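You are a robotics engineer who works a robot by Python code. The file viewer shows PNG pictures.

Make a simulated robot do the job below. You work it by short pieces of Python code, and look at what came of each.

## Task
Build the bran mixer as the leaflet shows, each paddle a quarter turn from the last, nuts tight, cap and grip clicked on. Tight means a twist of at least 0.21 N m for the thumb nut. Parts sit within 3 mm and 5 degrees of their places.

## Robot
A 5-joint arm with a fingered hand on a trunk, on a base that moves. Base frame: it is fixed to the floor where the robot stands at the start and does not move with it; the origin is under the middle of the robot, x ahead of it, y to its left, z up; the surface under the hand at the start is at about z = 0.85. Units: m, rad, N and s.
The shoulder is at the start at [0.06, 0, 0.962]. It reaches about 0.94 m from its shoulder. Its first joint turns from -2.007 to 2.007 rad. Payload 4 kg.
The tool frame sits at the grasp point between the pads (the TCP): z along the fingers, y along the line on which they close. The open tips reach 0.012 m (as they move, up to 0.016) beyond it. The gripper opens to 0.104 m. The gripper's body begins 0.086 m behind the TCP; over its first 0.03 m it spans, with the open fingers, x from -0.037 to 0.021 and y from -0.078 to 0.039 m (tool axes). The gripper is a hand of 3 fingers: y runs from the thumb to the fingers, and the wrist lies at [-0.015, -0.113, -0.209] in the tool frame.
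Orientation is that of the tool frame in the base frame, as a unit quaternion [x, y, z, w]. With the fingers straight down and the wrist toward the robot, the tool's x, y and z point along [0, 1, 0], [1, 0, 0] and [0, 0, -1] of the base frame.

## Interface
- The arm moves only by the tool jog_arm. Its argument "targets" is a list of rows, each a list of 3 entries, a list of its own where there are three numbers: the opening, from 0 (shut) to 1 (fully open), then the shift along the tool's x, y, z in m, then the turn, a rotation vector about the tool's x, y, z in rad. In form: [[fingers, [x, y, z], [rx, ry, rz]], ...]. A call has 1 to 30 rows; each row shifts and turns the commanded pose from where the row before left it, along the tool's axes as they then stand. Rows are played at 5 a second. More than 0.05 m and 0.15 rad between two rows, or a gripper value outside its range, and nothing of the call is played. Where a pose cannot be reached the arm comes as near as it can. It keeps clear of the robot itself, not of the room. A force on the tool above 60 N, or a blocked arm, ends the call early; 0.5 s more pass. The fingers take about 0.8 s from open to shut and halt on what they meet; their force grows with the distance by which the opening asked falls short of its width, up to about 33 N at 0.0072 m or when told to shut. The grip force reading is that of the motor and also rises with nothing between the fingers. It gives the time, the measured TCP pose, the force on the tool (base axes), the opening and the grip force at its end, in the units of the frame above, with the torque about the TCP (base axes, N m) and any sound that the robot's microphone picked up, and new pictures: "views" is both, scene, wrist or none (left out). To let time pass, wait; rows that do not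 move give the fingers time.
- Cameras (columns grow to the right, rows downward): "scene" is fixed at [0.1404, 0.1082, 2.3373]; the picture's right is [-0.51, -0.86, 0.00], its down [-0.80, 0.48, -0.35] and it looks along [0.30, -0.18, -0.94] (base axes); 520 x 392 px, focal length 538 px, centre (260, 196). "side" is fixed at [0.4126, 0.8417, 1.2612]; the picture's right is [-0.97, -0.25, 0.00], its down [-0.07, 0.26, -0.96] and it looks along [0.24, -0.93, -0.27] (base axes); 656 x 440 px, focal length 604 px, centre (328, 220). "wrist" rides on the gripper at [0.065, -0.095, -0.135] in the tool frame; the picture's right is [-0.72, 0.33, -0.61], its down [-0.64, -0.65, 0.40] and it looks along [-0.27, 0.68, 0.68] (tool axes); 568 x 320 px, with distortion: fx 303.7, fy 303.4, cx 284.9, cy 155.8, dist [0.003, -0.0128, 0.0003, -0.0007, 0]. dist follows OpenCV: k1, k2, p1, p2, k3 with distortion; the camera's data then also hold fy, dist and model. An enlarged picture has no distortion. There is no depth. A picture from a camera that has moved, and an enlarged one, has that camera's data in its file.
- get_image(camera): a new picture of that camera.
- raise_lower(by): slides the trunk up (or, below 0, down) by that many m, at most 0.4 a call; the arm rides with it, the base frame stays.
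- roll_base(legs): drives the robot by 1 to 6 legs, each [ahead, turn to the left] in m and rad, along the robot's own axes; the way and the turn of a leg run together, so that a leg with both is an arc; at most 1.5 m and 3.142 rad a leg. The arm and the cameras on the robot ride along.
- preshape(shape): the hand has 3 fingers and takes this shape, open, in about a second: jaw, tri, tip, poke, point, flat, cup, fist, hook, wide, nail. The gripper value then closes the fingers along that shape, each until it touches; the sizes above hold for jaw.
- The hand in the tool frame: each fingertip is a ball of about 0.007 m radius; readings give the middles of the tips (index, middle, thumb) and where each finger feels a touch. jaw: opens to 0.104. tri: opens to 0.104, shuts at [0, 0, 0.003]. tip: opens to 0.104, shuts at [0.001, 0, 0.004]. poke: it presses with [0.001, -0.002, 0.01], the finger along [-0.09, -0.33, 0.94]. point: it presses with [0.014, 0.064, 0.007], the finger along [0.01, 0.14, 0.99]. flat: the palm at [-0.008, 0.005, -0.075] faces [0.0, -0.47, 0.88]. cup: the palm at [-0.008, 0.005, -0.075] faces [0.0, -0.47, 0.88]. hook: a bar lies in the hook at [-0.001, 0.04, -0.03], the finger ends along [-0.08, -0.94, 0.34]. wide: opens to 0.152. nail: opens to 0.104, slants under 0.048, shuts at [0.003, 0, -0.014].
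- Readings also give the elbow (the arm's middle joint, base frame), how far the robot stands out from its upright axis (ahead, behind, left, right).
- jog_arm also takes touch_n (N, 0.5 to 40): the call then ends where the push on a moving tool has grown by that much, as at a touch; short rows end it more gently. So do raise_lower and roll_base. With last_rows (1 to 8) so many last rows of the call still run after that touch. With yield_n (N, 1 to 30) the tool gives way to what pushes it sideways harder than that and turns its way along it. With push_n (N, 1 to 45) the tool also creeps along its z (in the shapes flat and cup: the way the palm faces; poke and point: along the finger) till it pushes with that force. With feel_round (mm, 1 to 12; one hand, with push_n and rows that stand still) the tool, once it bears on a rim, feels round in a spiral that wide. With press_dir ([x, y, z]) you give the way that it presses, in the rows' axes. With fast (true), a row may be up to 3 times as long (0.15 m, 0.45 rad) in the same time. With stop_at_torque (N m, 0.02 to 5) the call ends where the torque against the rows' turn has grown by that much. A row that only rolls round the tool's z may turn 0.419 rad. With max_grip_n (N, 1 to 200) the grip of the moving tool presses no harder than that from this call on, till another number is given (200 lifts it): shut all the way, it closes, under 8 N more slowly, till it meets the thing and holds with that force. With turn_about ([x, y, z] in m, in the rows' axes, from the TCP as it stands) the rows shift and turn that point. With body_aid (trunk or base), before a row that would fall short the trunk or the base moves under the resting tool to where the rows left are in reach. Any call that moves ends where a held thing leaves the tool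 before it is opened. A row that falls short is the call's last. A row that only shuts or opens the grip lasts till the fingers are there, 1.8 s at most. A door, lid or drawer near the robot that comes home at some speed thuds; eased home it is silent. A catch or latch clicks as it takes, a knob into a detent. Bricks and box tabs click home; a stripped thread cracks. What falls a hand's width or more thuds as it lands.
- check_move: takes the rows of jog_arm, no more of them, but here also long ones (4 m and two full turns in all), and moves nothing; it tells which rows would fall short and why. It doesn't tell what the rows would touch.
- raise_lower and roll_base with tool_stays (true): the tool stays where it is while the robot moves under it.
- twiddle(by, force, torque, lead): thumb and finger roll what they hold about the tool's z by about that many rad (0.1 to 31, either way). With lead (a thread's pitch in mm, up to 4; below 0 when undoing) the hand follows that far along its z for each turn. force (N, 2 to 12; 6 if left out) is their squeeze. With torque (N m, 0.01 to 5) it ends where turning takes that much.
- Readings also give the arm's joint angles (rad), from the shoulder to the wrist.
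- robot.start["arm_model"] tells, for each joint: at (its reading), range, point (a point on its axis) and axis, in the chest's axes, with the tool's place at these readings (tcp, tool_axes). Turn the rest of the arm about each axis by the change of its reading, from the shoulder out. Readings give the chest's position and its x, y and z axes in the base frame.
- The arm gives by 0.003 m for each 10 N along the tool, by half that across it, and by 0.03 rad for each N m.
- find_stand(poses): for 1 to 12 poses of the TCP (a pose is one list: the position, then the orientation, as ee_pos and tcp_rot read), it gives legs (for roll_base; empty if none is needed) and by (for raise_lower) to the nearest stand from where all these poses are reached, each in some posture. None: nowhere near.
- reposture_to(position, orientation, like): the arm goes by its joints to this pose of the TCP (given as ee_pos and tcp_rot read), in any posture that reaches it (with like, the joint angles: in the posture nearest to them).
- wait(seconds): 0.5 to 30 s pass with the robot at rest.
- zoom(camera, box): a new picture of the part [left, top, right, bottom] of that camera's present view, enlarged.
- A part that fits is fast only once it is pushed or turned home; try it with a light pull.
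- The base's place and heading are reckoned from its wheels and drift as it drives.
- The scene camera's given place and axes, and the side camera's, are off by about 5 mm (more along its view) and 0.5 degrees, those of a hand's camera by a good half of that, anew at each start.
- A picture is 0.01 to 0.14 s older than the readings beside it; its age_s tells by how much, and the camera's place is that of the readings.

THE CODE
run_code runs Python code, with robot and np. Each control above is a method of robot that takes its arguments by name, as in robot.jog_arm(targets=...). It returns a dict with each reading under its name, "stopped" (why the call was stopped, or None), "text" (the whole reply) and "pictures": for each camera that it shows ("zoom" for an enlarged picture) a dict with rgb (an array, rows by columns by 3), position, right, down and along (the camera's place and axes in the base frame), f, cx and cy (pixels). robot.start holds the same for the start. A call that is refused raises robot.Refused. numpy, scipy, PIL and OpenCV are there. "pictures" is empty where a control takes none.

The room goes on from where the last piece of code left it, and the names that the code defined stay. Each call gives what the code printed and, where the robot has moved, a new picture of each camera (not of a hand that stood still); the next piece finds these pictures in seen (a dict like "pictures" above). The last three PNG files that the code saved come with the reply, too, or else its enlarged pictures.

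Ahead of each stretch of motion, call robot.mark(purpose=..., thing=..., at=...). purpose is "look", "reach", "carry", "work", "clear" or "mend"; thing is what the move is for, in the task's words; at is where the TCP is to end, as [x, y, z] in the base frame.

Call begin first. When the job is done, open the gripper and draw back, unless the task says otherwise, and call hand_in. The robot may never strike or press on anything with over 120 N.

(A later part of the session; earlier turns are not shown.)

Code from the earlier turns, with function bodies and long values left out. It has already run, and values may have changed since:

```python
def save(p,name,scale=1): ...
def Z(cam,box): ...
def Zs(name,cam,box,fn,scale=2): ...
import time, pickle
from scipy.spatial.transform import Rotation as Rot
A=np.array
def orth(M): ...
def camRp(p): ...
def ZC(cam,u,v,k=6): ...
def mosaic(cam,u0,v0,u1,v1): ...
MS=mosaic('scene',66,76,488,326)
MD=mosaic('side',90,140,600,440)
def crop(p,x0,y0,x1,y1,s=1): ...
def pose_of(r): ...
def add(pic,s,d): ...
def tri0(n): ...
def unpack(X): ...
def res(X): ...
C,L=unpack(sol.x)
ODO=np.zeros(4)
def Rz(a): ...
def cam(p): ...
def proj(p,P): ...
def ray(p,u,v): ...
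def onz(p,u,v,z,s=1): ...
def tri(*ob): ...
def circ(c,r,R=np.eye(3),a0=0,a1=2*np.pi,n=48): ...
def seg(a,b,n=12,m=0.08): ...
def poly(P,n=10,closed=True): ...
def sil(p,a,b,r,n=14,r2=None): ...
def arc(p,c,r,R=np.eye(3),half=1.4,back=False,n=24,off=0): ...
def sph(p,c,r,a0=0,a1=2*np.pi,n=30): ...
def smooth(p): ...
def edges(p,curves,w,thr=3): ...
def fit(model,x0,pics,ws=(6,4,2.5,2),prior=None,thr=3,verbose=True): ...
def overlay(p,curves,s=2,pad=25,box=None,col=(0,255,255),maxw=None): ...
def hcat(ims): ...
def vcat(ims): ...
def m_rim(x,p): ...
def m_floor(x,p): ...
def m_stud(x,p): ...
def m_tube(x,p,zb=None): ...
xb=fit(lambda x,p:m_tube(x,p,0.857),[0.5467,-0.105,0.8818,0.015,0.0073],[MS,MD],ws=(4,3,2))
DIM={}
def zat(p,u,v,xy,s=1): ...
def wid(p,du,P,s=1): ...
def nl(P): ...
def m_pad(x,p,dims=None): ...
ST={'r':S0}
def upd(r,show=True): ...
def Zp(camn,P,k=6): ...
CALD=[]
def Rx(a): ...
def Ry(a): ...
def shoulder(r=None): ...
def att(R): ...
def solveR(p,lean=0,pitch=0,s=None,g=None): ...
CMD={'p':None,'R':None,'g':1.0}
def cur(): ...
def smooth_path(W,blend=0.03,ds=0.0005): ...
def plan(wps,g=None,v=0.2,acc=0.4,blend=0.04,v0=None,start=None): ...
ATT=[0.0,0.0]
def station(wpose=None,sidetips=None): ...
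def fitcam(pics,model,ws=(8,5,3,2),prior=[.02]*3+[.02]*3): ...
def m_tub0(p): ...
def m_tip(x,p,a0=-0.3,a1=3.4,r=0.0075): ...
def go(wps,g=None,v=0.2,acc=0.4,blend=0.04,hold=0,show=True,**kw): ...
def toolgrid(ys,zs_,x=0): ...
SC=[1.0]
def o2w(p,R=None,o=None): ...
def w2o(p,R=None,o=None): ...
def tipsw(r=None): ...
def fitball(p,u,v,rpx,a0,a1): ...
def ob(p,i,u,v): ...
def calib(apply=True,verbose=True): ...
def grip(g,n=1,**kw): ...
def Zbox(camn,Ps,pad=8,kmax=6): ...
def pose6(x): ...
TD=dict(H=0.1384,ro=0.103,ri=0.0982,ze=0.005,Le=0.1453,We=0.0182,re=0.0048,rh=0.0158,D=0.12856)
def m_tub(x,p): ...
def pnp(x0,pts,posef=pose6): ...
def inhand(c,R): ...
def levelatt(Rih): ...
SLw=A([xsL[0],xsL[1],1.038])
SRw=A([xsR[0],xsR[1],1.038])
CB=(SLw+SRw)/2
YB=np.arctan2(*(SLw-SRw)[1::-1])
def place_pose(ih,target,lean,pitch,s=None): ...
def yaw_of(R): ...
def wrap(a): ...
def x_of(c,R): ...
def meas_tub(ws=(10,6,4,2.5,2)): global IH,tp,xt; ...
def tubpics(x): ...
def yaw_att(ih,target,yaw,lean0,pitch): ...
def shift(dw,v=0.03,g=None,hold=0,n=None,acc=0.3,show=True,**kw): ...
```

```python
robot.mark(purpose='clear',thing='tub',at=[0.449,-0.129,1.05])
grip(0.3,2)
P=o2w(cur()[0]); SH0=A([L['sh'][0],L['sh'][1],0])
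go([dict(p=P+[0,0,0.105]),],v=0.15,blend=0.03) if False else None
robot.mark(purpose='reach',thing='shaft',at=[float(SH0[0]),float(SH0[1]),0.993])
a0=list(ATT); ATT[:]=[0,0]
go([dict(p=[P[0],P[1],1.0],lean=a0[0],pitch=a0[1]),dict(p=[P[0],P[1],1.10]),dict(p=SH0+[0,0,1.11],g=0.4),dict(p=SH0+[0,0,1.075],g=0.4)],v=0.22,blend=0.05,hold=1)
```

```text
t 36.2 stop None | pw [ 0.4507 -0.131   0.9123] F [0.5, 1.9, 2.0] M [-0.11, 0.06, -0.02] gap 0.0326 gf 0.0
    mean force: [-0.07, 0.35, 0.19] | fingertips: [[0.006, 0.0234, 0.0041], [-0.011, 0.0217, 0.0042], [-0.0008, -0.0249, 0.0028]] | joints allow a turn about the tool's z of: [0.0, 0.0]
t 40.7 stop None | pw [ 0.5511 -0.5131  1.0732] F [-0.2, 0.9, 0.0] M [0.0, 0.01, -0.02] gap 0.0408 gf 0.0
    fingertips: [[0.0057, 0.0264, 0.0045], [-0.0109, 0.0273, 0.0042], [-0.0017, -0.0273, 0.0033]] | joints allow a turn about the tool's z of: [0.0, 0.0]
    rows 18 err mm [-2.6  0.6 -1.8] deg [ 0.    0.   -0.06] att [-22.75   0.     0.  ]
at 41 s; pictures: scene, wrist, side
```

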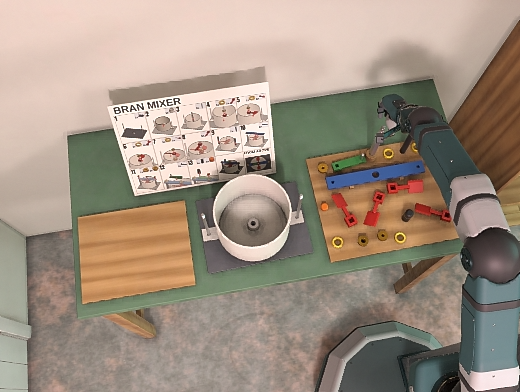

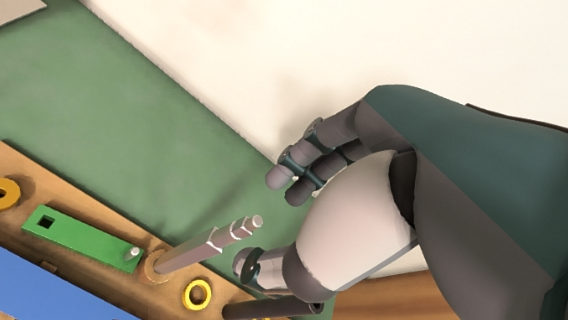

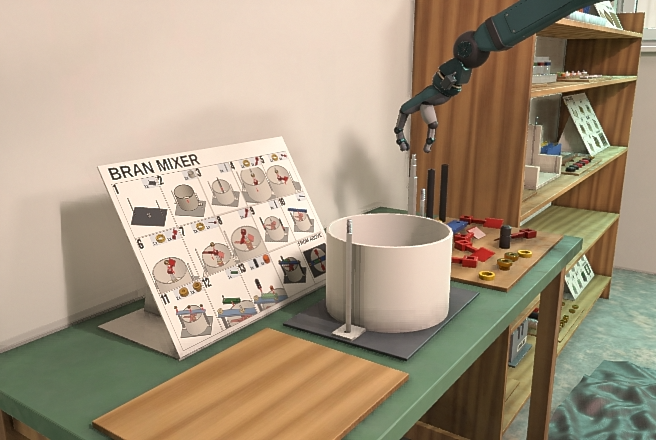

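```python
def m_bridge(x,p,d=None):
    c,R=pose6(x); Lh,Wh,D,rc,re=BD if d is None else d; e=lambda u,v,w=0:c+R@A([u,v,w])
    out=[circ(c,rc,R),circ(e(D,0),re,R,n=24),circ(e(-D,0),re,R,n=24)]
    out+=[seg(e(Lh,-Wh),e(-Lh,-Wh),40),seg(e(Lh,Wh),e(-Lh,Wh),40),seg(e(Lh,Wh),e(Lh,-Wh)),seg(e(-Lh,Wh),e(-Lh,-Wh))]
    return out
x=fit(lambda x,p:m_bridge([*x[:3],0,0,x[3]],p,x[4:]),list(L['bC'])+[np.radians(70.2),0.1457,0.0182,0.1285,0.011,0.0047],[MS,MD],ws=(3,2,2)); XBR=A([*x[:3],0,0,x[3]]); BD=x[4:]; print(XBR,np.degrees(x[3]),BD)
def m_crank(x,p,d=None):
    c,R=pose6(x); a,b,Wh,hh,D=KD if d is None else d; e=lambda u,v,w=0:c+R@A([u,v,w])
    out=poly([e(-a,Wh),e(b,Wh),e(b,-Wh),e(-a,-Wh)],14)+poly([e(hh,hh),e(-hh,hh),e(-hh,-hh),e(hh,-hh)],6)
    return out+sil(p,e(D,0,.003),e(D,0,.025),0.004,n=10)
x=fit(lambda x,p:m_crank([*x[:3],0,0,x[3]],p,x[4:]),[0.5774,-0.4095,0.8699,np.radians(-104.3),0.0125,0.089,0.012,0.005,0.076],[MS,MD],ws=(3,2,2)); XCR=A([*x[:3],0,0,x[3]]); KD=x[4:]; print(XCR,np.degrees(x[3]),KD)
def sqsil(p,c,R,h,z0,z1,n=16,mid=True):
    t=cam(p)[1]; K=[c+R@A([h*a,h*b,0]) for a,b in [(1,1),(-1,1),(-1,-1),(1,-1)]]; v=R.T@(t-c); out=[]
    N=[A([0,1]),A([-1,0]),A([0,-1]),A([1,0])]; vis=[(v[:2]@n_)>h for n_ in N]
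    for i in range(4):
        k=int(vis[i])+int(vis[i-1]); 
        if k==1 or (k==2 and mid): out.append(seg(K[i]+R[:,2]*z0,K[i]+R[:,2]*z1,n,0))
    return out
SD=dict(h=0.0069,rr=0.0065,h2=0.0046,rp=0.004)
def m_shaft(x,p,lo=-0.165,hi=-0.056):
    "origin: top of the shaft"
    c,R=pose6(x); e=lambda w:c+R[:,2]*w; p_=p.get('parts',['sq','rnd','pin']); out=[]
    Rv=pose6(A([0,0,0,0,0,p['vy']]))[1] if 'vy' in p else None
    if 'sq' in p_: out+=sqsil(p,c,R,SD['h'],p.get('lo',lo),p.get('hi',hi),n=30)
    if 'rnd' in p_: out+=sil(p,e(-0.050),e(-0.027),SD['rr'],n=10)
    if 'pin' in p_: out+=sil(p,e(-0.009),e(-0.002),SD['rp'],n=5)+[arc(p,e(-0.0003),SD['rp']-.0007,R,back=True,half=0.9,n=8)]
    return out
XSH=fit(lambda x,p:m_shaft(x,p),list(L['sh'])+[0,0,np.radians(67.4)],[MS,MD],ws=(3,2,2)); print(XSH,np.degrees(XSH[3:]))
zs=Zbox('side',A([SLw,SRw,SLw-[0,0,.17]])); zc=Zbox('scene',A([SLw,SRw,SLw-[0,0,.17]]))
def m_studs(x,p): return sil(p,[x[0],x[1],0.88],[x[0],x[1],1.012],0.004,n=30)+sil(p,[x[2],x[3],0.995 if p['cam']=='side' else 0.88],[x[2],x[3],1.015],0.004,n=30)
x=fit(m_studs,[*SLw[:2],*SRw[:2]],[zs,zc],ws=(4,3,2)); print('studs moved',(x-[*SLw[:2],*SRw[:2]])*1000)
def m_ring(n,p,zb=0.859,back=True):
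    return m_tube(DIM[n],p,zb)
zw=ZC('wrist',150,235,1.8); zw['odo']=ODO.copy(); zw2=ZC('wrist',260,240,2.2); zw2['odo']=ODO.copy()
def m_b1(p): return m_crank(XCR,p)+m_bridge(XBR,p)[3:5]+m_shaft(XSH,p)+m_ring('R3',p)+m_tube(DIM['sl1'],p,0.87)+m_tube(DIM['n1'],p,0.863)
save(overlay(zw,m_b1(zw),box='all'),'z1.png')
```

```text
fit n ['200/200', '195/200'] med 0.16 inl 0.98
[ 0.4936 -0.488   0.8778  0.      0.      1.2247] 70.1710851278836 [0.1455 0.0182 0.1284 0.0108 0.0046]
fit n ['100/100', '99/100'] med 0.14 inl 0.97
[ 0.5769 -0.4095  0.8696  0.      0.     -1.8028] -103.29391048844826 [0.0129 0.0882 0.0121 0.005  0.0763]
fit n ['127/128', '128/128'] med 0.32 inl 0.95
[ 0.5537 -0.5147  1.0552 -0.0021  0.0038  1.1858] [-0.1201  0.2174 67.9419]
fit n ['116/120', '114/120'] med 0.09 inl 0.97
studs moved [ 0.0226 -0.0802  0.0323  0.1373]
at 41 s; pictures: z1.png
```

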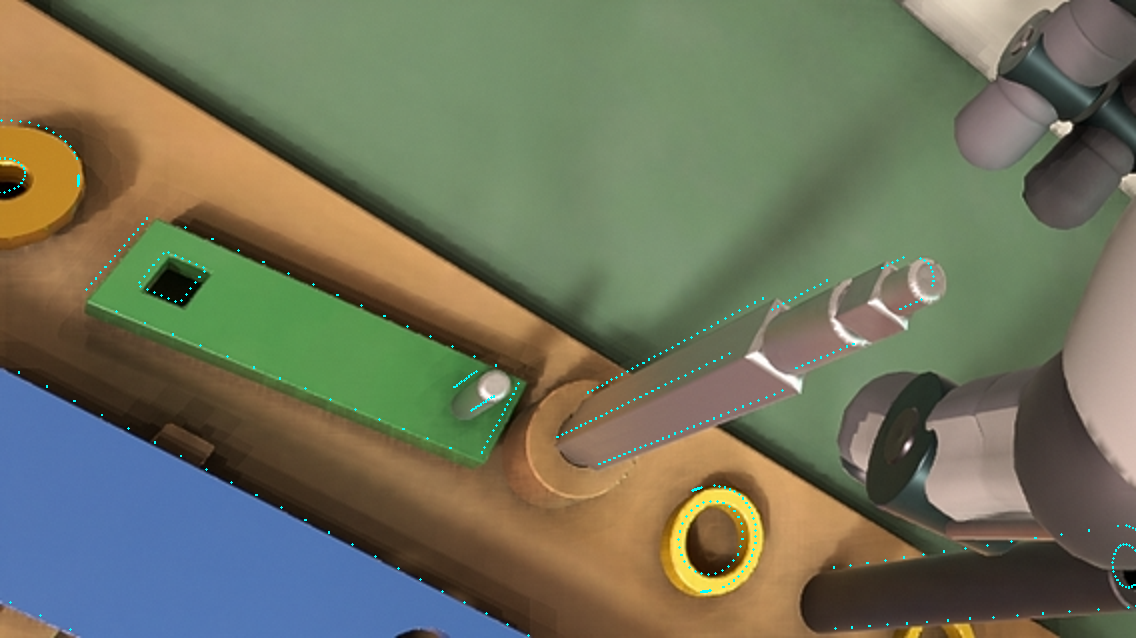

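```python
wp=fitcam([zw,zw2],m_b1,ws=(8,5,3,2))
T=tipsw(); zs=Zp('side',T.mean(0)); zc=Zp('scene',T.mean(0)); zt=ZC('wrist',272,222,3); zt['odo']=ODO.copy()
save(overlay(zw,m_b1(zw),box='all',s=1.5),'z1.png')
save(hcat([overlay(q,[sph(q,t,0.007) for t in T],s=3,pad=30) for q in (zs,zc)]),'z2.png')
print(proj(zs,T),proj(zc,T),proj(zt,T))
save(overlay(zt,[sph(zt,t,0.007) for t in T],box='all',s=1.5),'z3.png')
```

```text
cam fit [-0.0013  0.0035  0.0038  0.0007  0.0021 -0.0016] med 0.26 inl 0.91 670 sd [0.0006 0.0009 0.0004 0.0002 0.0003 0.0002]
[[276.1735 219.8178]
 [295.9951 213.8333]
 [413.1916 226.6598]] [[233.0241 163.4876]
 [269.7224 156.581 ]
 [277.4174 268.6094]] [[291.155   32.1458]
 [348.5508  76.468 ]
 [216.9475 274.7945]]
at 41 s; pictures: z1.png, z2.png, z3.png
```

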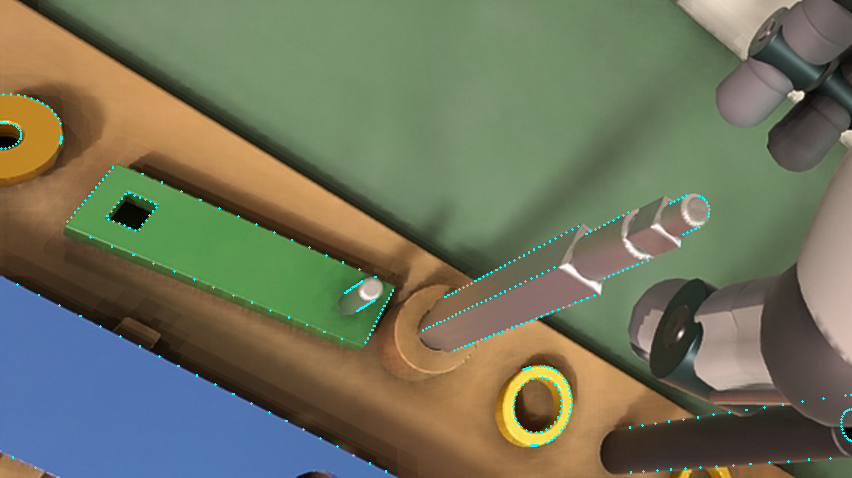

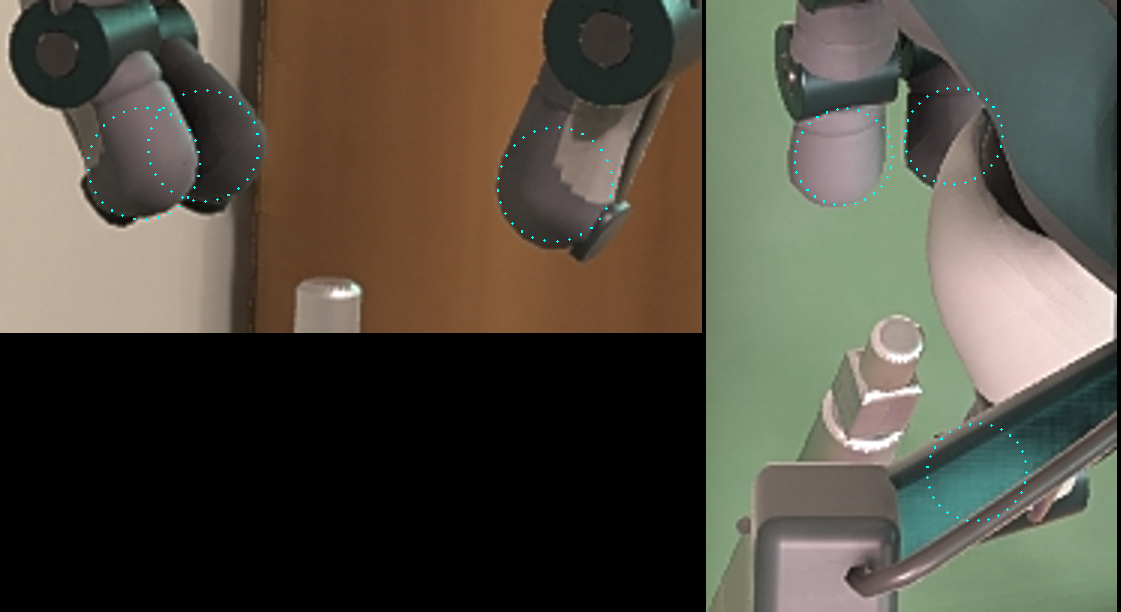

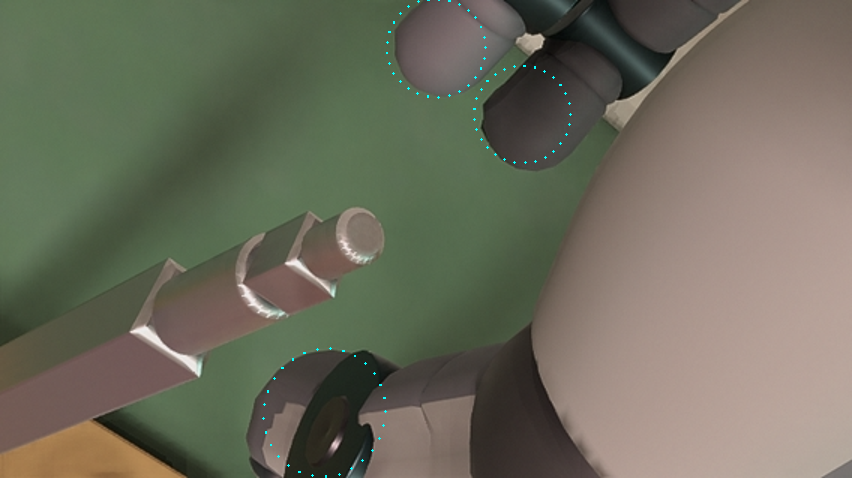

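```python
def obd(p,i,du,dv,s):
    q=dict(p); q.pop('Rp',None); u,v=proj(q,tipsw()[i])[0]; return ob(p,i,u+du/s,v+dv/s)
CALD.append(dict(seg=2,r=ST['r'],wpose=wp,tips=[obd(zs,0,-2,-2,3),obd(zs,1,4,10,3),obd(zs,2,4,2,3),obd(zc,0,-6,2,3),obd(zt,0,6,0,1.5),obd(zt,1,6,7,1.5),obd(zt,2,-9,3,1.5)]))
calib()
p,R=o2w(*cur()); print(p,R.T@(XSH[:3]-p))
```

```text
he [ 0.0019  0.0033 -0.0082  0.0011 -0.0003  0.0009] sc 1.0026865847762099 {0: array([ 0.0033, -0.004 , -0.002 , -0.0062]), 1: array([ 0.0012, -0.0001, -0.002 ,  0.0013]), 2: array([ 0.0037,  0.0011, -0.002 , -0.0035])}
   [array([ 1. ,  2.8, -0.1, -0.4, -0.1, -0.3]), ('side', 0, array([0.2, 0.9])), ('side', 1, array([-1.1,  1.2])), ('wrist', 0, array([ 0.3, -0.6])), ('wrist', 1, array([-0. , -2.3]))]
   [array([ 3.1,  1.8,  1. , -1.3, -0.2, -1.4]), ('side', 2, array([-0.1,  0.1]))]
   [array([-1.1, -3.1, -0.5,  0.2, -0.2,  0.7]), ('side', 0, array([ 0.1, -0.8])), ('side', 2, array([ 0.8, -0.2])), ('wrist', 0, array([1.8, 0.5])), ('wrist', 1, array([0.3, 0.8])), ('wrist', 2, array([0.1, 1.5]))]
   [array([-1. , -0.7, -0.2, -0. , -0.2,  1.1]), ('side', 0, array([0.2, 0.5])), ('side', 1, array([-0.5, -1.1])), ('side', 2, array([-0.7,  0. ])), ('scene', 0, array([-0.2,  0.4])), ('wrist', 0, array([-0.6,  0.2])), ('wrist', 1, array([-0.7, -0.7])), ('wrist', 2, array([ 1.2, -0.1]))]
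[ 0.5511 -0.5117  1.0731] [-0.0018  0.0036  0.018 ]
at 41 s; pictures: none, as the robot has not moved
```

```python
p,R=cur(); TT=A(ST['r']['fingertips'])
t0=time.time()
for d in ([0,0,0],[0,-0.3,0],[0.9,0,0],[0,0,-1.0]):
    c=robot.check_move(targets=[[0.4,d,[0,0,0]]]); print(c['text']); print((p+(TT+d)@R.T).round(4).tolist())
print(time.time()-t0)
print(ST['r']['text'])
```

```text
every row is in reach
fingertips at the last pose, as now bent (base frame): [[0.576, -0.517, 1.07], [0.57, -0.533, 1.07], [0.523, -0.503, 1.071]]
[[0.5749, -0.5168, 1.0703], [0.5693, -0.5324, 1.0706], [0.5225, -0.5028, 1.0715]]
every row is in reach
fingertips at the last pose, as now bent (base frame): [[0.3, -0.401, 1.069], [0.293, -0.417, 1.069], [0.246, -0.386, 1.07]]
[[0.2982, -0.4008, 1.0703], [0.2926, -0.4164, 1.0706], [0.2458, -0.3868, 1.0715]]
would fall short: row 1 (row 1: the arm can't take that pose from this posture; short by 0.852 m and 0.035 rad; no clear posture reaches the last pose from here; with body_aid the robot looks for a place from which the rows are in reach)
fingertips at the last pose, as now bent (base frame): [[0.925, 0.312, 1.075], [0.918, 0.297, 1.075], [0.871, 0.327, 1.076]]
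[[0.9228, 0.3132, 1.0703], [0.9173, 0.2976, 1.0706], [0.8705, 0.3272, 1.0715]]
would fall short: row 1 (row 1: the arm is stretched; short by 0.71 m and 0.0 rad; no clear posture reaches the last pose from here; with body_aid the robot looks for a place from which the rows are in reach)
fingertips at the last pose, as now bent (base frame): [[0.572, -0.522, 2.07], [0.566, -0.538, 2.07], [0.519, -0.507, 2.071]]
[[0.5749, -0.5168, 2.0703], [0.5693, -0.5324, 2.0706], [0.5225, -0.5028, 2.0715]]
1.664109706878662
t: 40.7
ee_pos: [0.5483, -0.5118, 1.0748]
tcp_rot: [0.833, 0.554, 0.0, 0.0]
ft_force: [-0.2, 0.9, 0.0]
moment: [0.0, 0.01, -0.02]
finger_gap: 0.0408
finger_force: 0.0
shape: jaw
fingertips: [[0.0057, 0.0264, 0.0045], [-0.0109, 0.0273, 0.0042], [-0.0017, -0.0273, 0.0033]]
joint angles: [1.614, 0.703, 0.0, 1.356, 0.0, 0.435, 0.0]
elbow: [0.1346, -0.3523, 1.4163]
joints allow a turn about the tool's z of: [0.0, 0.0]
trunk travel left (down, up): [-0.694, 0.296]
robot x, y, heading: [-0.1153, -0.3145, 1.22]
stands out: [0.286, 0.286, 0.326, 0.756]
chest position: [-0.1167, -0.3148, 1.1806]
chest axes: [[0.3473, 0.9377, 0.0], [-0.9377, 0.3473, 0.0002], [0.0001, -0.0001, 1.0]]
at 41 s; pictures: scene, wrist, side
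```

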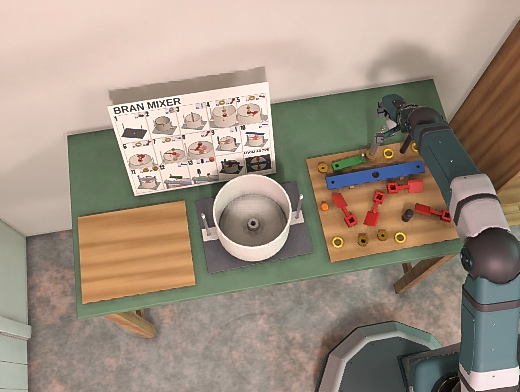

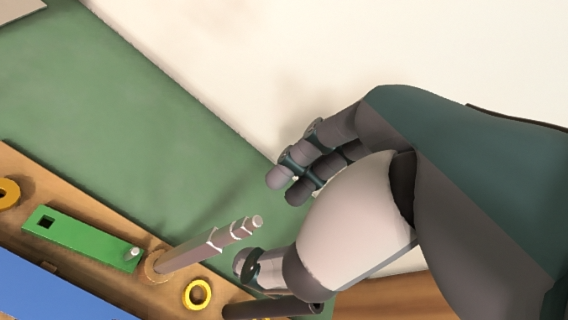

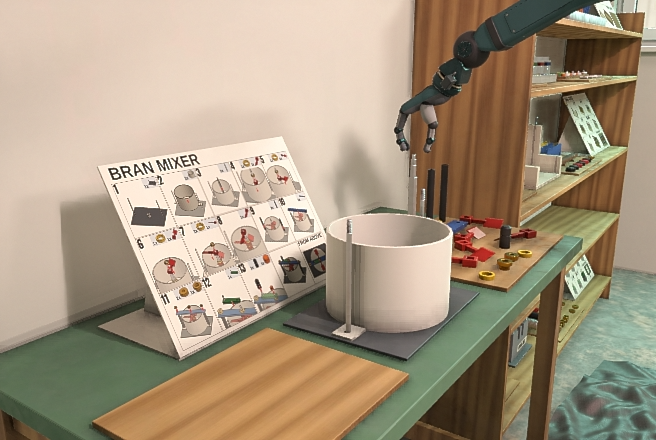

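```python
def sync(verbose=False):
    p,R=cur(); TT=A(ST['r']['fingertips']); D=[[0.0003,0.0001,0.0002],[2.0007,0,0],[-2.0002,0,0.0005],[0,2.0004,0],[0.0006,-2.0001,0],[0,0.0003,-2.0008]]; Q=[]
    for d in D:
        c=robot.check_move(targets=[[CMD['g'],d,[0,0,0]]]); Q.append(A(c['fingertips at the last pose, as now bent (base frame)']))
    X=np.concatenate([TT+d for d in D]); Y=np.concatenate(Q); xm,ym=X.mean(0),Y.mean(0)
    Rc=orth((Y-ym).T@(X-xm)); pc=ym-Rc@xm; CMD.update(p=pc,R=Rc,ok=True)
    if verbose: print('cmd-meas mm',((pc-p)*1000).round(1),'att',np.degrees(att(Rc)).round(2),'res',np.abs(Y-X@Rc.T-pc).max().round(4))
def cmd():
    if not CMD.get('ok'): sync()
    return CMD['p'],CMD['R']
def apply_rows(rows):
    p,R=CMD['p'].copy(),CMD['R'].copy()
    for g,d,w in rows: p=p+R@A(d); R=R@Rot.from_rotvec(w).as_matrix()
    return p,R
def jog(rows,show=True,**kw):
    cmd(); end=apply_rows(rows)
    r=upd(robot.jog_arm(targets=rows,**kw),show); CMD['g']=rows[-1][0]
    if r['stopped'] or any(k in kw for k in ['push_n','yield_n','feel_round']): CMD['ok']=False; sync()
    else: CMD.update(p=end[0],R=end[1])
    p,R=cur()
    if show: print('    rows',len(rows),'meas-cmd mm',((p-CMD['p'])*1000).round(1),'att',np.degrees(att(R)).round(2))
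    return r
def go(wps,g=None,v=0.2,acc=0.4,blend=0.04,hold=0,show=True,**kw):
    rows,end=plan(wps,g,v,acc,blend,start=cmd())
    rows+=[[rows[-1][0],[0,0,0],[0,0,0]]]*hold
    assert len(rows)<=30,len(rows)
    c=robot.check_move(targets=rows)
    if 'every row is in reach' not in c['text']: print('CHECK',c['text']); raise RuntimeError('check')
    return jog(rows,show,**kw)
def shift(dw,v=0.03,acc=0.3,**kw):
    p,R=cmd(); e=att(R)
    return go([dict(p=o2w(p)+A(dw,float),lean=e[1],pitch=e[2])],v=v,acc=acc,**kw)
def grip(g,n=1,**kw): return jog([[g,[0,0,0],[0,0,0]]]*n,**kw)
def Rw(P,lean=None,pitch=None):
    return Rz(ODO[3])@solveR(w2o(P),ATT[0] if lean is None else lean,ATT[1] if pitch is None else pitch)
def tcp_for(P,off,lean=None,pitch=None):
    "TCP so that tool point off lies at world P"
    p=A(P,float)
    for i in range(6): p=A(P)-Rw(p,lean,pitch)@A(off)
    return p
sync(True)
Pg=tcp_for([XSH[0],XSH[1],0.992],[-0.002,0,0.004])
go([[Pg[0],Pg[1],1.062],Pg],v=0.1,blend=0.01,hold=1)
grip(0,2,max_grip_n=20)
```

```text
Traceback (most recent call last):
  File "code35", line 41, in <module>
    sync(True)
    ~~~~^^^^^^
  File "code35", line 4, in sync
    c=robot.check_move(targets=[[CMD['g'],d,[0,0,0]]]); Q.append(A(c['fingertips at the last pose, as now bent (base frame)']))
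Refused: 2.0007 is not a number from -1.5 to 1.5
at 41 s; pictures: scene, wrist, side
```

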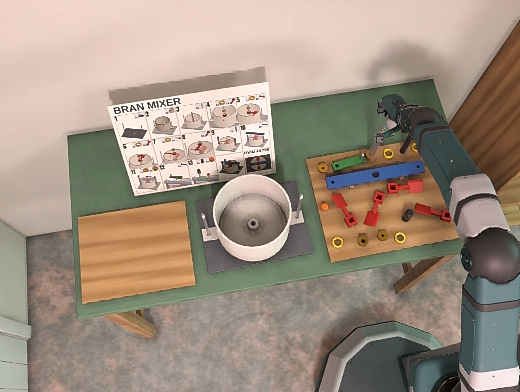

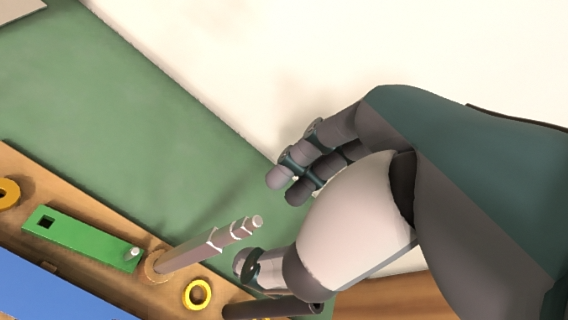

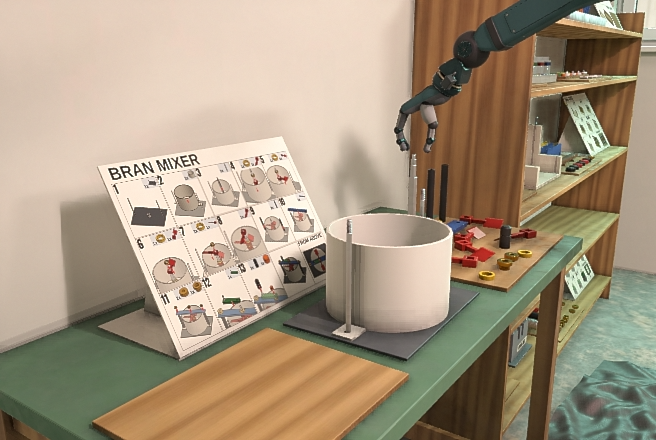

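```python
def sync(verbose=False):
    p,R=cur(); TT=A(ST['r']['fingertips']); D=[[0.0003,0.0001,0.0002],[1.4907,0,0],[-1.4902,0,0.0005],[0,1.4904,0],[0.0006,-1.4901,0],[0,0.0003,-1.4908]]; Q=[]
    for d in D:
        c=robot.check_move(targets=[[CMD['g'],d,[0,0,0]]]); Q.append(A(c['fingertips at the last pose, as now bent (base frame)']))
    X=np.concatenate([TT+d for d in D]); Y=np.concatenate(Q); xm,ym=X.mean(0),Y.mean(0)
    Rc=orth((Y-ym).T@(X-xm)); pc=ym-Rc@xm; CMD.update(p=pc,R=Rc,ok=True)
    if verbose: print('cmd-meas mm',((pc-p)*1000).round(1),'att',np.degrees(att(Rc)).round(2),'res',np.abs(Y-X@Rc.T-pc).max().round(4))
sync(True)
Pg=tcp_for([XSH[0],XSH[1],0.992],[-0.002,0,0.004])
go([[Pg[0],Pg[1],1.062],Pg],v=0.1,blend=0.01,hold=1)
grip(0,2,max_grip_n=20)
```

```text
cmd-meas mm [ 0.9 -0.3 -0.4] att [-22.77   0.32  -0.12] res 0.001
t 42.4 stop None | pw [ 0.5553 -0.5129  0.996 ] F [-0.4, -0.6, 0.6] M [0.01, -0.01, 0.0] gap 0.0408 gf 0.1
    fingertips: [[0.0057, 0.0264, 0.0045], [-0.0109, 0.0273, 0.0042], [-0.0017, -0.0273, 0.0033]] | joints allow a turn about the tool's z of: [0.0, 0.0]
    rows 7 meas-cmd mm [ 0.8 -0.   0. ] att [-22.75   0.     0.  ]
t 44.7 stop None | pw [ 0.5557 -0.5128  0.9958] F [0.2, 0.6, 0.1] M [-0.06, -0.05, 0.04] gap 0.0062 gf 19.5
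    mean force: [0.27, -0.19, 0.17] | fingertips: [[0.0061, 0.0093, 0.0042], [-0.0111, 0.0051, 0.0017], [-0.0012, -0.0129, 0.0018]] | touch: [[0.0061, 0.0051, 0.0043], [-0.0064, 0.0027, 0.0015], [0.0009, -0.0074, 0.0023]] | joints allow a turn about the tool's z of: [0.0, 0.0]
    rows 2 meas-cmd mm [ 1.2  0.1 -0.2] att [-22.84   0.1   -0.06]
at 45 s; pictures: scene, wrist, side
```

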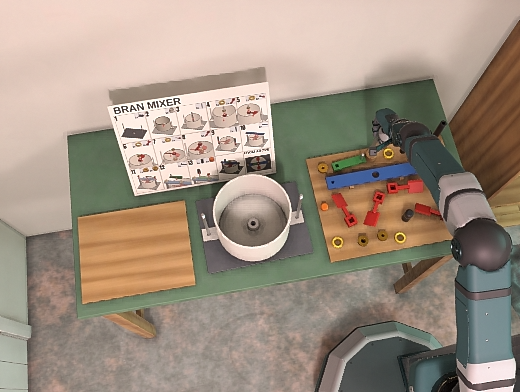

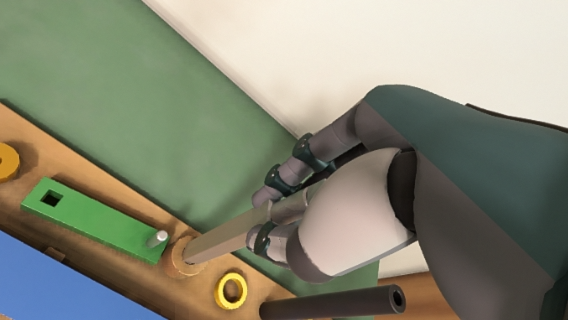

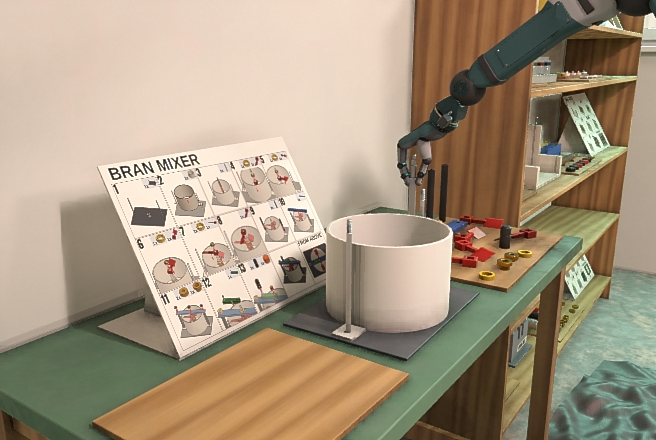

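```python
BOSS=A([xb[0],xb[1],0.8814]); BOSS[:2]=(BOSS[:2]+CB[:2])/2
robot.mark(purpose='carry',thing='shaft',at=[float(BOSS[0]),float(BOSS[1]),0.995])
IH=inhand(*pose6(XSH)); P=o2w(cmd()[0])
shift([0,0,0.035],v=0.05)
Pt=tcp_for(BOSS*[1,1,0]+[0,0,1.205],IH[0])
go([P+[0,0,0.175],Pt+[0,0,0.02],Pt],v=0.18,acc=0.3,blend=0.04,hold=2)
def held(): 
    c,R=o2w(*cur()); return c+R@IH[0],R@IH[1]
xs=x_of(*held()); c,R=pose6(xs)
zs=Zbox('side',A([c,c-R[:,2]*0.2]),10); zc=Zbox('scene',A([c,c-R[:,2]*0.2,BOSS]),10); zw=Zbox('wrist',A([c-R[:,2]*0.08,c-R[:,2]*0.2,BOSS]),25)
save(hcat([overlay(q,m_shaft(xs,q),box='all',s=1.2) for q in (zs,zc)]),'z1.png'); save(overlay(zw,m_shaft(xs,zw)+m_tube(xb,zw,0.86),box='all',s=1.6),'z2.png')
```

```text
t 46.1 stop None | pw [ 0.5549 -0.5136  1.0298] F [0.0, -1.2, -1.9] M [-0.04, -0.02, -0.07] gap 0.0047 gf 20.6
    fingertips: [[0.0092, 0.0095, 0.0042], [-0.0105, 0.0033, 0.0016], [-0.0011, -0.012, 0.0014]] | touch: [[0.0064, 0.0044, 0.0036], [-0.0064, 0.0015, 0.0026], [0.0015, -0.0072, 0.0018]] | joints allow a turn about the tool's z of: [0.0, 0.0]
    rows 5 meas-cmd mm [ 0.4 -0.7 -1.2] att [-22.59   0.1   -0.06]
t 50.8 stop None | pw [ 0.5465 -0.1015  1.1438] F [-0.4, 0.6, -3.0] M [-0.01, 0.01, 0.0] gap 0.0056 gf 19.6
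    mean force: [0.06, 0.09, -2.28] | fingertips: [[0.0061, 0.0107, 0.0047], [-0.0104, 0.0027, 0.0014], [0.0013, -0.0107, 0.0019]] | touch: [[0.0052, 0.0069, 0.0045], [-0.0062, 0.002, 0.0018], [0.0015, -0.006, 0.0019]] | joints allow a turn about the tool's z of: [0.0, 0.0]
    rows 21 meas-cmd mm [-0.5  0.8 -1.8] att [12.18  0.07 -0.09]
at 51 s; pictures: scene, wrist, side, z1.png, z2.png
```

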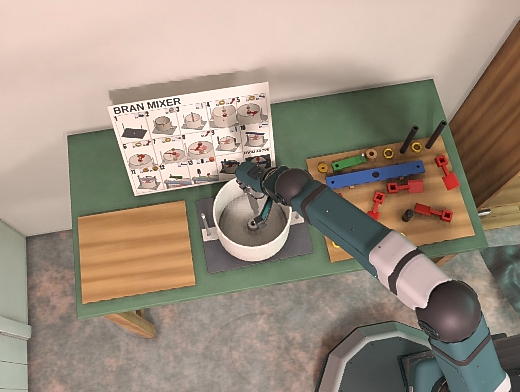

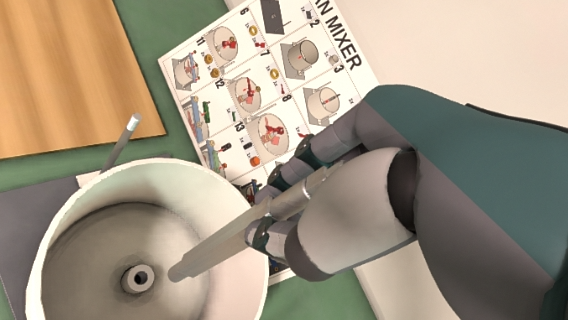

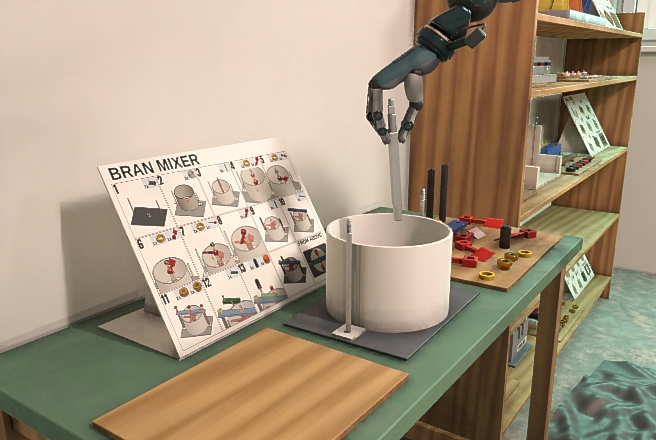

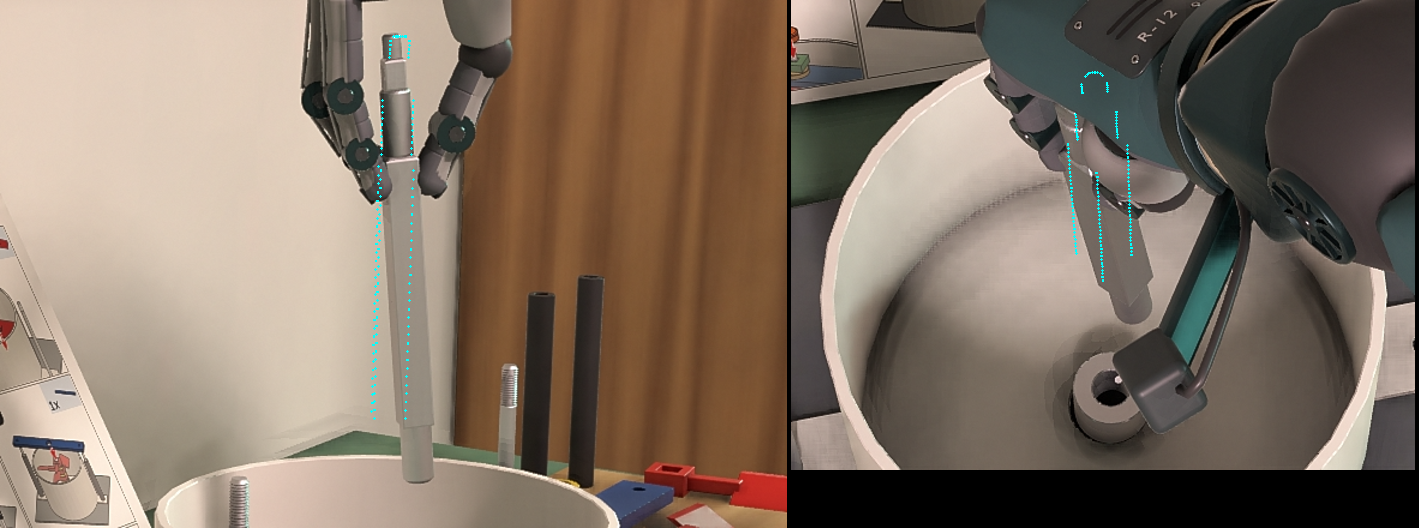

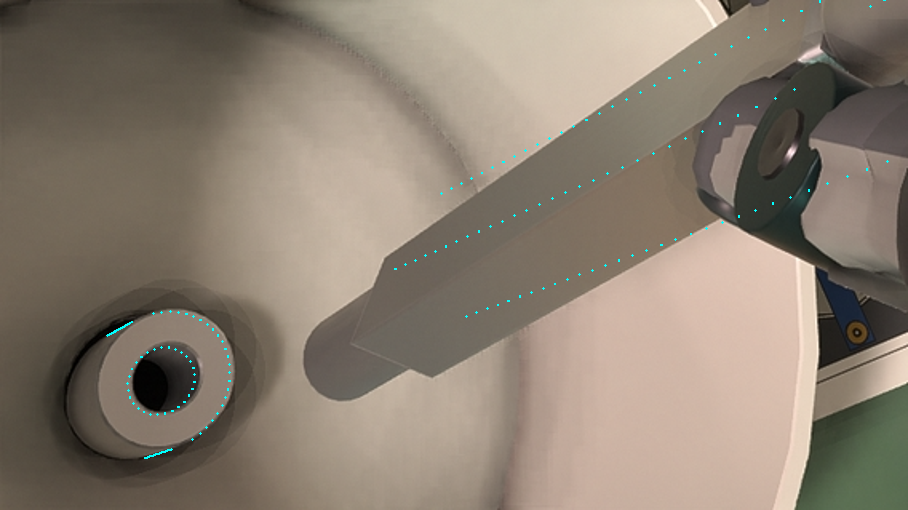

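```python
XT=None
za=Zbox('scene',np.r_[circ(CB+[0,0,.9935],.103),[SLw,SRw]],4); za['parts']=['rim','R','L']; zb_=Zbox('side',np.r_[circ(CB+[0,0,.9935],.103),circ(CB+[0,0,.855],.103)],6); zb_['parts']=['rim','sil']
XT=fit(lambda x,p:m_tub([x[0],x[1],x[2],0,0,x[3]],p),[CB[0],CB[1],0.855,YB],[za,zb_],ws=(3,2,2)); XT=A([*XT[:3],0,0,XT[3]]); print('tub',XT)
def m_asm(p):
    c=XT[:3]; out=[circ(c+[0,0,TD['H']],TD['ro'],n=120),circ(c+[0,0,TD['H']],TD['ri'],n=120)]
    out+=sil(p,SLw*[1,1,0]+[0,0,.93],SLw*[1,1,0]+[0,0,1.015],0.004,n=25)
    if p.get('boss',True): out+=[circ(BOSS,0.015),circ(BOSS,0.0072,n=30)]
    return out
zw0=ZC('wrist',150,210,1.5); zw0['odo']=ODO.copy()
wp=fitcam([zw0,zw],m_asm,ws=(6,4,2.5,2))
SL_=0.1985
xs=pnp(xs,[(zs,[0,0,0],A([393,35])/1.2),(zs,[0,0,-SL_],A([418,479])/1.2),(zc,[0,0,-SL_],A([1131-791,303])/1.2),(zw,[0,0,-SL_],A([344,360])/1.6),(zw,[0,0,-0.085],A([730,130])/1.6)])
xs[5]=x_of(*held())[5]
def m_shaft2(x,p):
    c,R=pose6(x); e=lambda w:c+R[:,2]*w
    out=m_shaft(x,p)+sil(p,e(-0.195),e(-0.18 if p['cam']=='side' else -0.188),SD['rr'],n=8)
    if p['cam']=='side': out+=[arc(p,e(-SL_),SD['rr']-.0005,R,half=0.9,n=8)]
    else: out+=[arc(p,e(-SL_+0.001),SD['rr'],R,half=1.3,n=16)]
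    return out
zs.update(parts=['sq','rnd','pin'],hi=-0.08); zc.update(parts=['sq'],hi=-0.11); zw.update(parts=['sq'],hi=-0.09)
xs=fit(m_shaft2,xs,[zs,zc,zw],ws=(8,5,3,2)); print(xs,np.degrees(xs[3:]))
save(hcat([overlay(q,m_shaft2(xs,q),s=1.6) for q in (zs,zc,zw)]),'z1.png'); save(overlay(zw0,m_asm(zw0),box='all',s=1.3),'z2.png')
```

```text
fit n ['233/300', '195/230'] med 0.45 inl 0.88
tub [ 0.5466 -0.1038  0.8554  0.      0.      1.2331]
cam fit [ 0.0007  0.0002  0.0011 -0.0014 -0.0001  0.0001] med 0.3 inl 0.87 375 sd [0.0021 0.0016 0.0017 0.0007 0.0008 0.0003]
pnp res [-4.3 -4.1 -0.5  0.4  1.9  2.7  2.2 -2.3 -2.3  2.3]
fit n ['148/152', '112/122', '93/122'] med 0.33 inl 0.78
[ 0.5487 -0.0963  1.2051  0.0993  0.0224  1.9926] [  5.6868   1.2842 114.1677]
at 51 s; pictures: z1.png, z2.png
```

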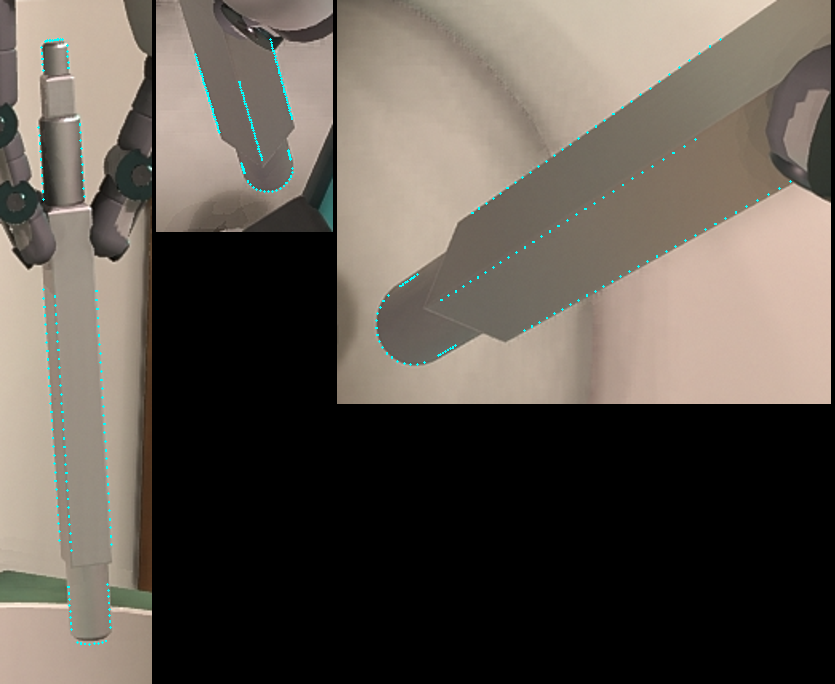

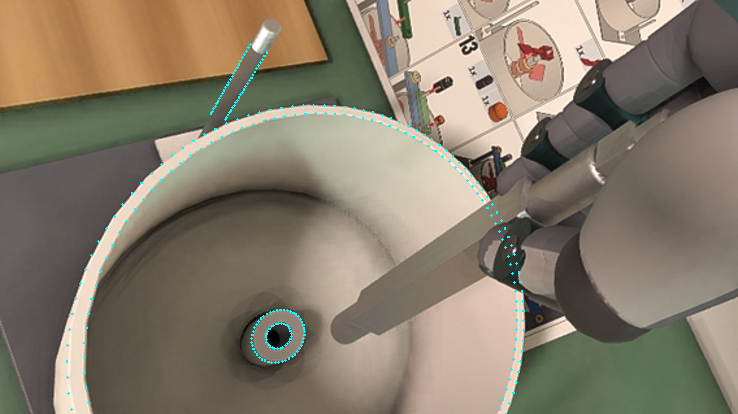

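```python
CALD.append(dict(seg=2,r=ST['r'],wpose=wp,tips=[])); calib(verbose=2)
IH=inhand(*pose6(xs)); la=levelatt(IH[1]); print(np.degrees(la)); ATT[:]=la
foot=lambda:IH[0]-IH[1][:,2]*SL_
Pt=tcp_for(BOSS+[0,0,0.006],foot())
go([Pt+[0,0,0.05],Pt],v=0.1,acc=0.25,blend=0.03,hold=2)
def meas_shaft(ws=(10,6,4,2.5,2)):
    global xs,IH,zs,zc,zw,zw0,wp
    x0=x_of(*held()); c,R=pose6(x0)
    zs=Zbox('side',A([c,c-R[:,2]*0.07]),10); zc=Zbox('scene',A([c,c-R[:,2]*0.2,BOSS]),10); zw=Zbox('wrist',A([c-R[:,2]*0.08,c-R[:,2]*0.2,BOSS]),25)
    zw0=ZC('wrist',190,190,1.3); zw0['odo']=ODO.copy()
    return x0
x0=meas_shaft()
save(hcat([overlay(q,m_shaft2(x0,q),box='all',s=1.2) for q in (zs,zc)]),'z1.png'); save(overlay(zw,m_shaft2(x0,zw)+m_asm(zw),box='all',s=1.6),'z2.png')
```

```text
he [ 0.0006  0.0041 -0.0068  0.0009 -0.0006  0.0009] sc 1.0031864522252631 {0: array([ 0.0026, -0.0035, -0.0021, -0.0042]), 1: array([ 0.0019, -0.0005, -0.0021,  0.0031]), 2: array([ 0.003 ,  0.0011, -0.0021, -0.0013])}
   [array([-1. , -0.8, -0.2, -0.1, -0.2,  1.2]), ('side', 0, array([0.2, 0.5])), ('side', 1, array([-0.5, -1. ])), ('side', 2, array([-0.6,  0. ])), ('scene', 0, array([-0.1,  0.4])), ('wrist', 0, array([-0.7,  0.3])), ('wrist', 1, array([-0.7, -0.8])), ('wrist', 2, array([ 1.3, -0. ]))]
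   [array([-0.6, -0.4, -1.2,  0.4,  0.3, -0. ])]
[ 2.5128 -5.3854]
t 53.1 stop None | pw [ 0.5475 -0.1079  1.0238] F [0.3, 0.0, -2.0] M [0.02, 0.01, 0.01] gap 0.0045 gf 20.0
    mean force: [-0.03, 0.27, -2.77] | fingertips: [[0.0056, 0.0101, 0.0044], [-0.0108, 0.003, 0.0018], [0.0018, -0.0132, 0.0018]] | touch: [[0.005, 0.0066, 0.0041], [-0.0057, 0.0017, 0.0016], [0.0019, -0.0083, 0.0038]] | joints allow a turn about the tool's z of: [0.0, 0.0]
    rows 11 meas-cmd mm [-0.7 -1.6 -0.5] att [ 9.05  2.4  -5.64]
at 53 s; pictures: scene, wrist, side, z1.png, z2.png
```

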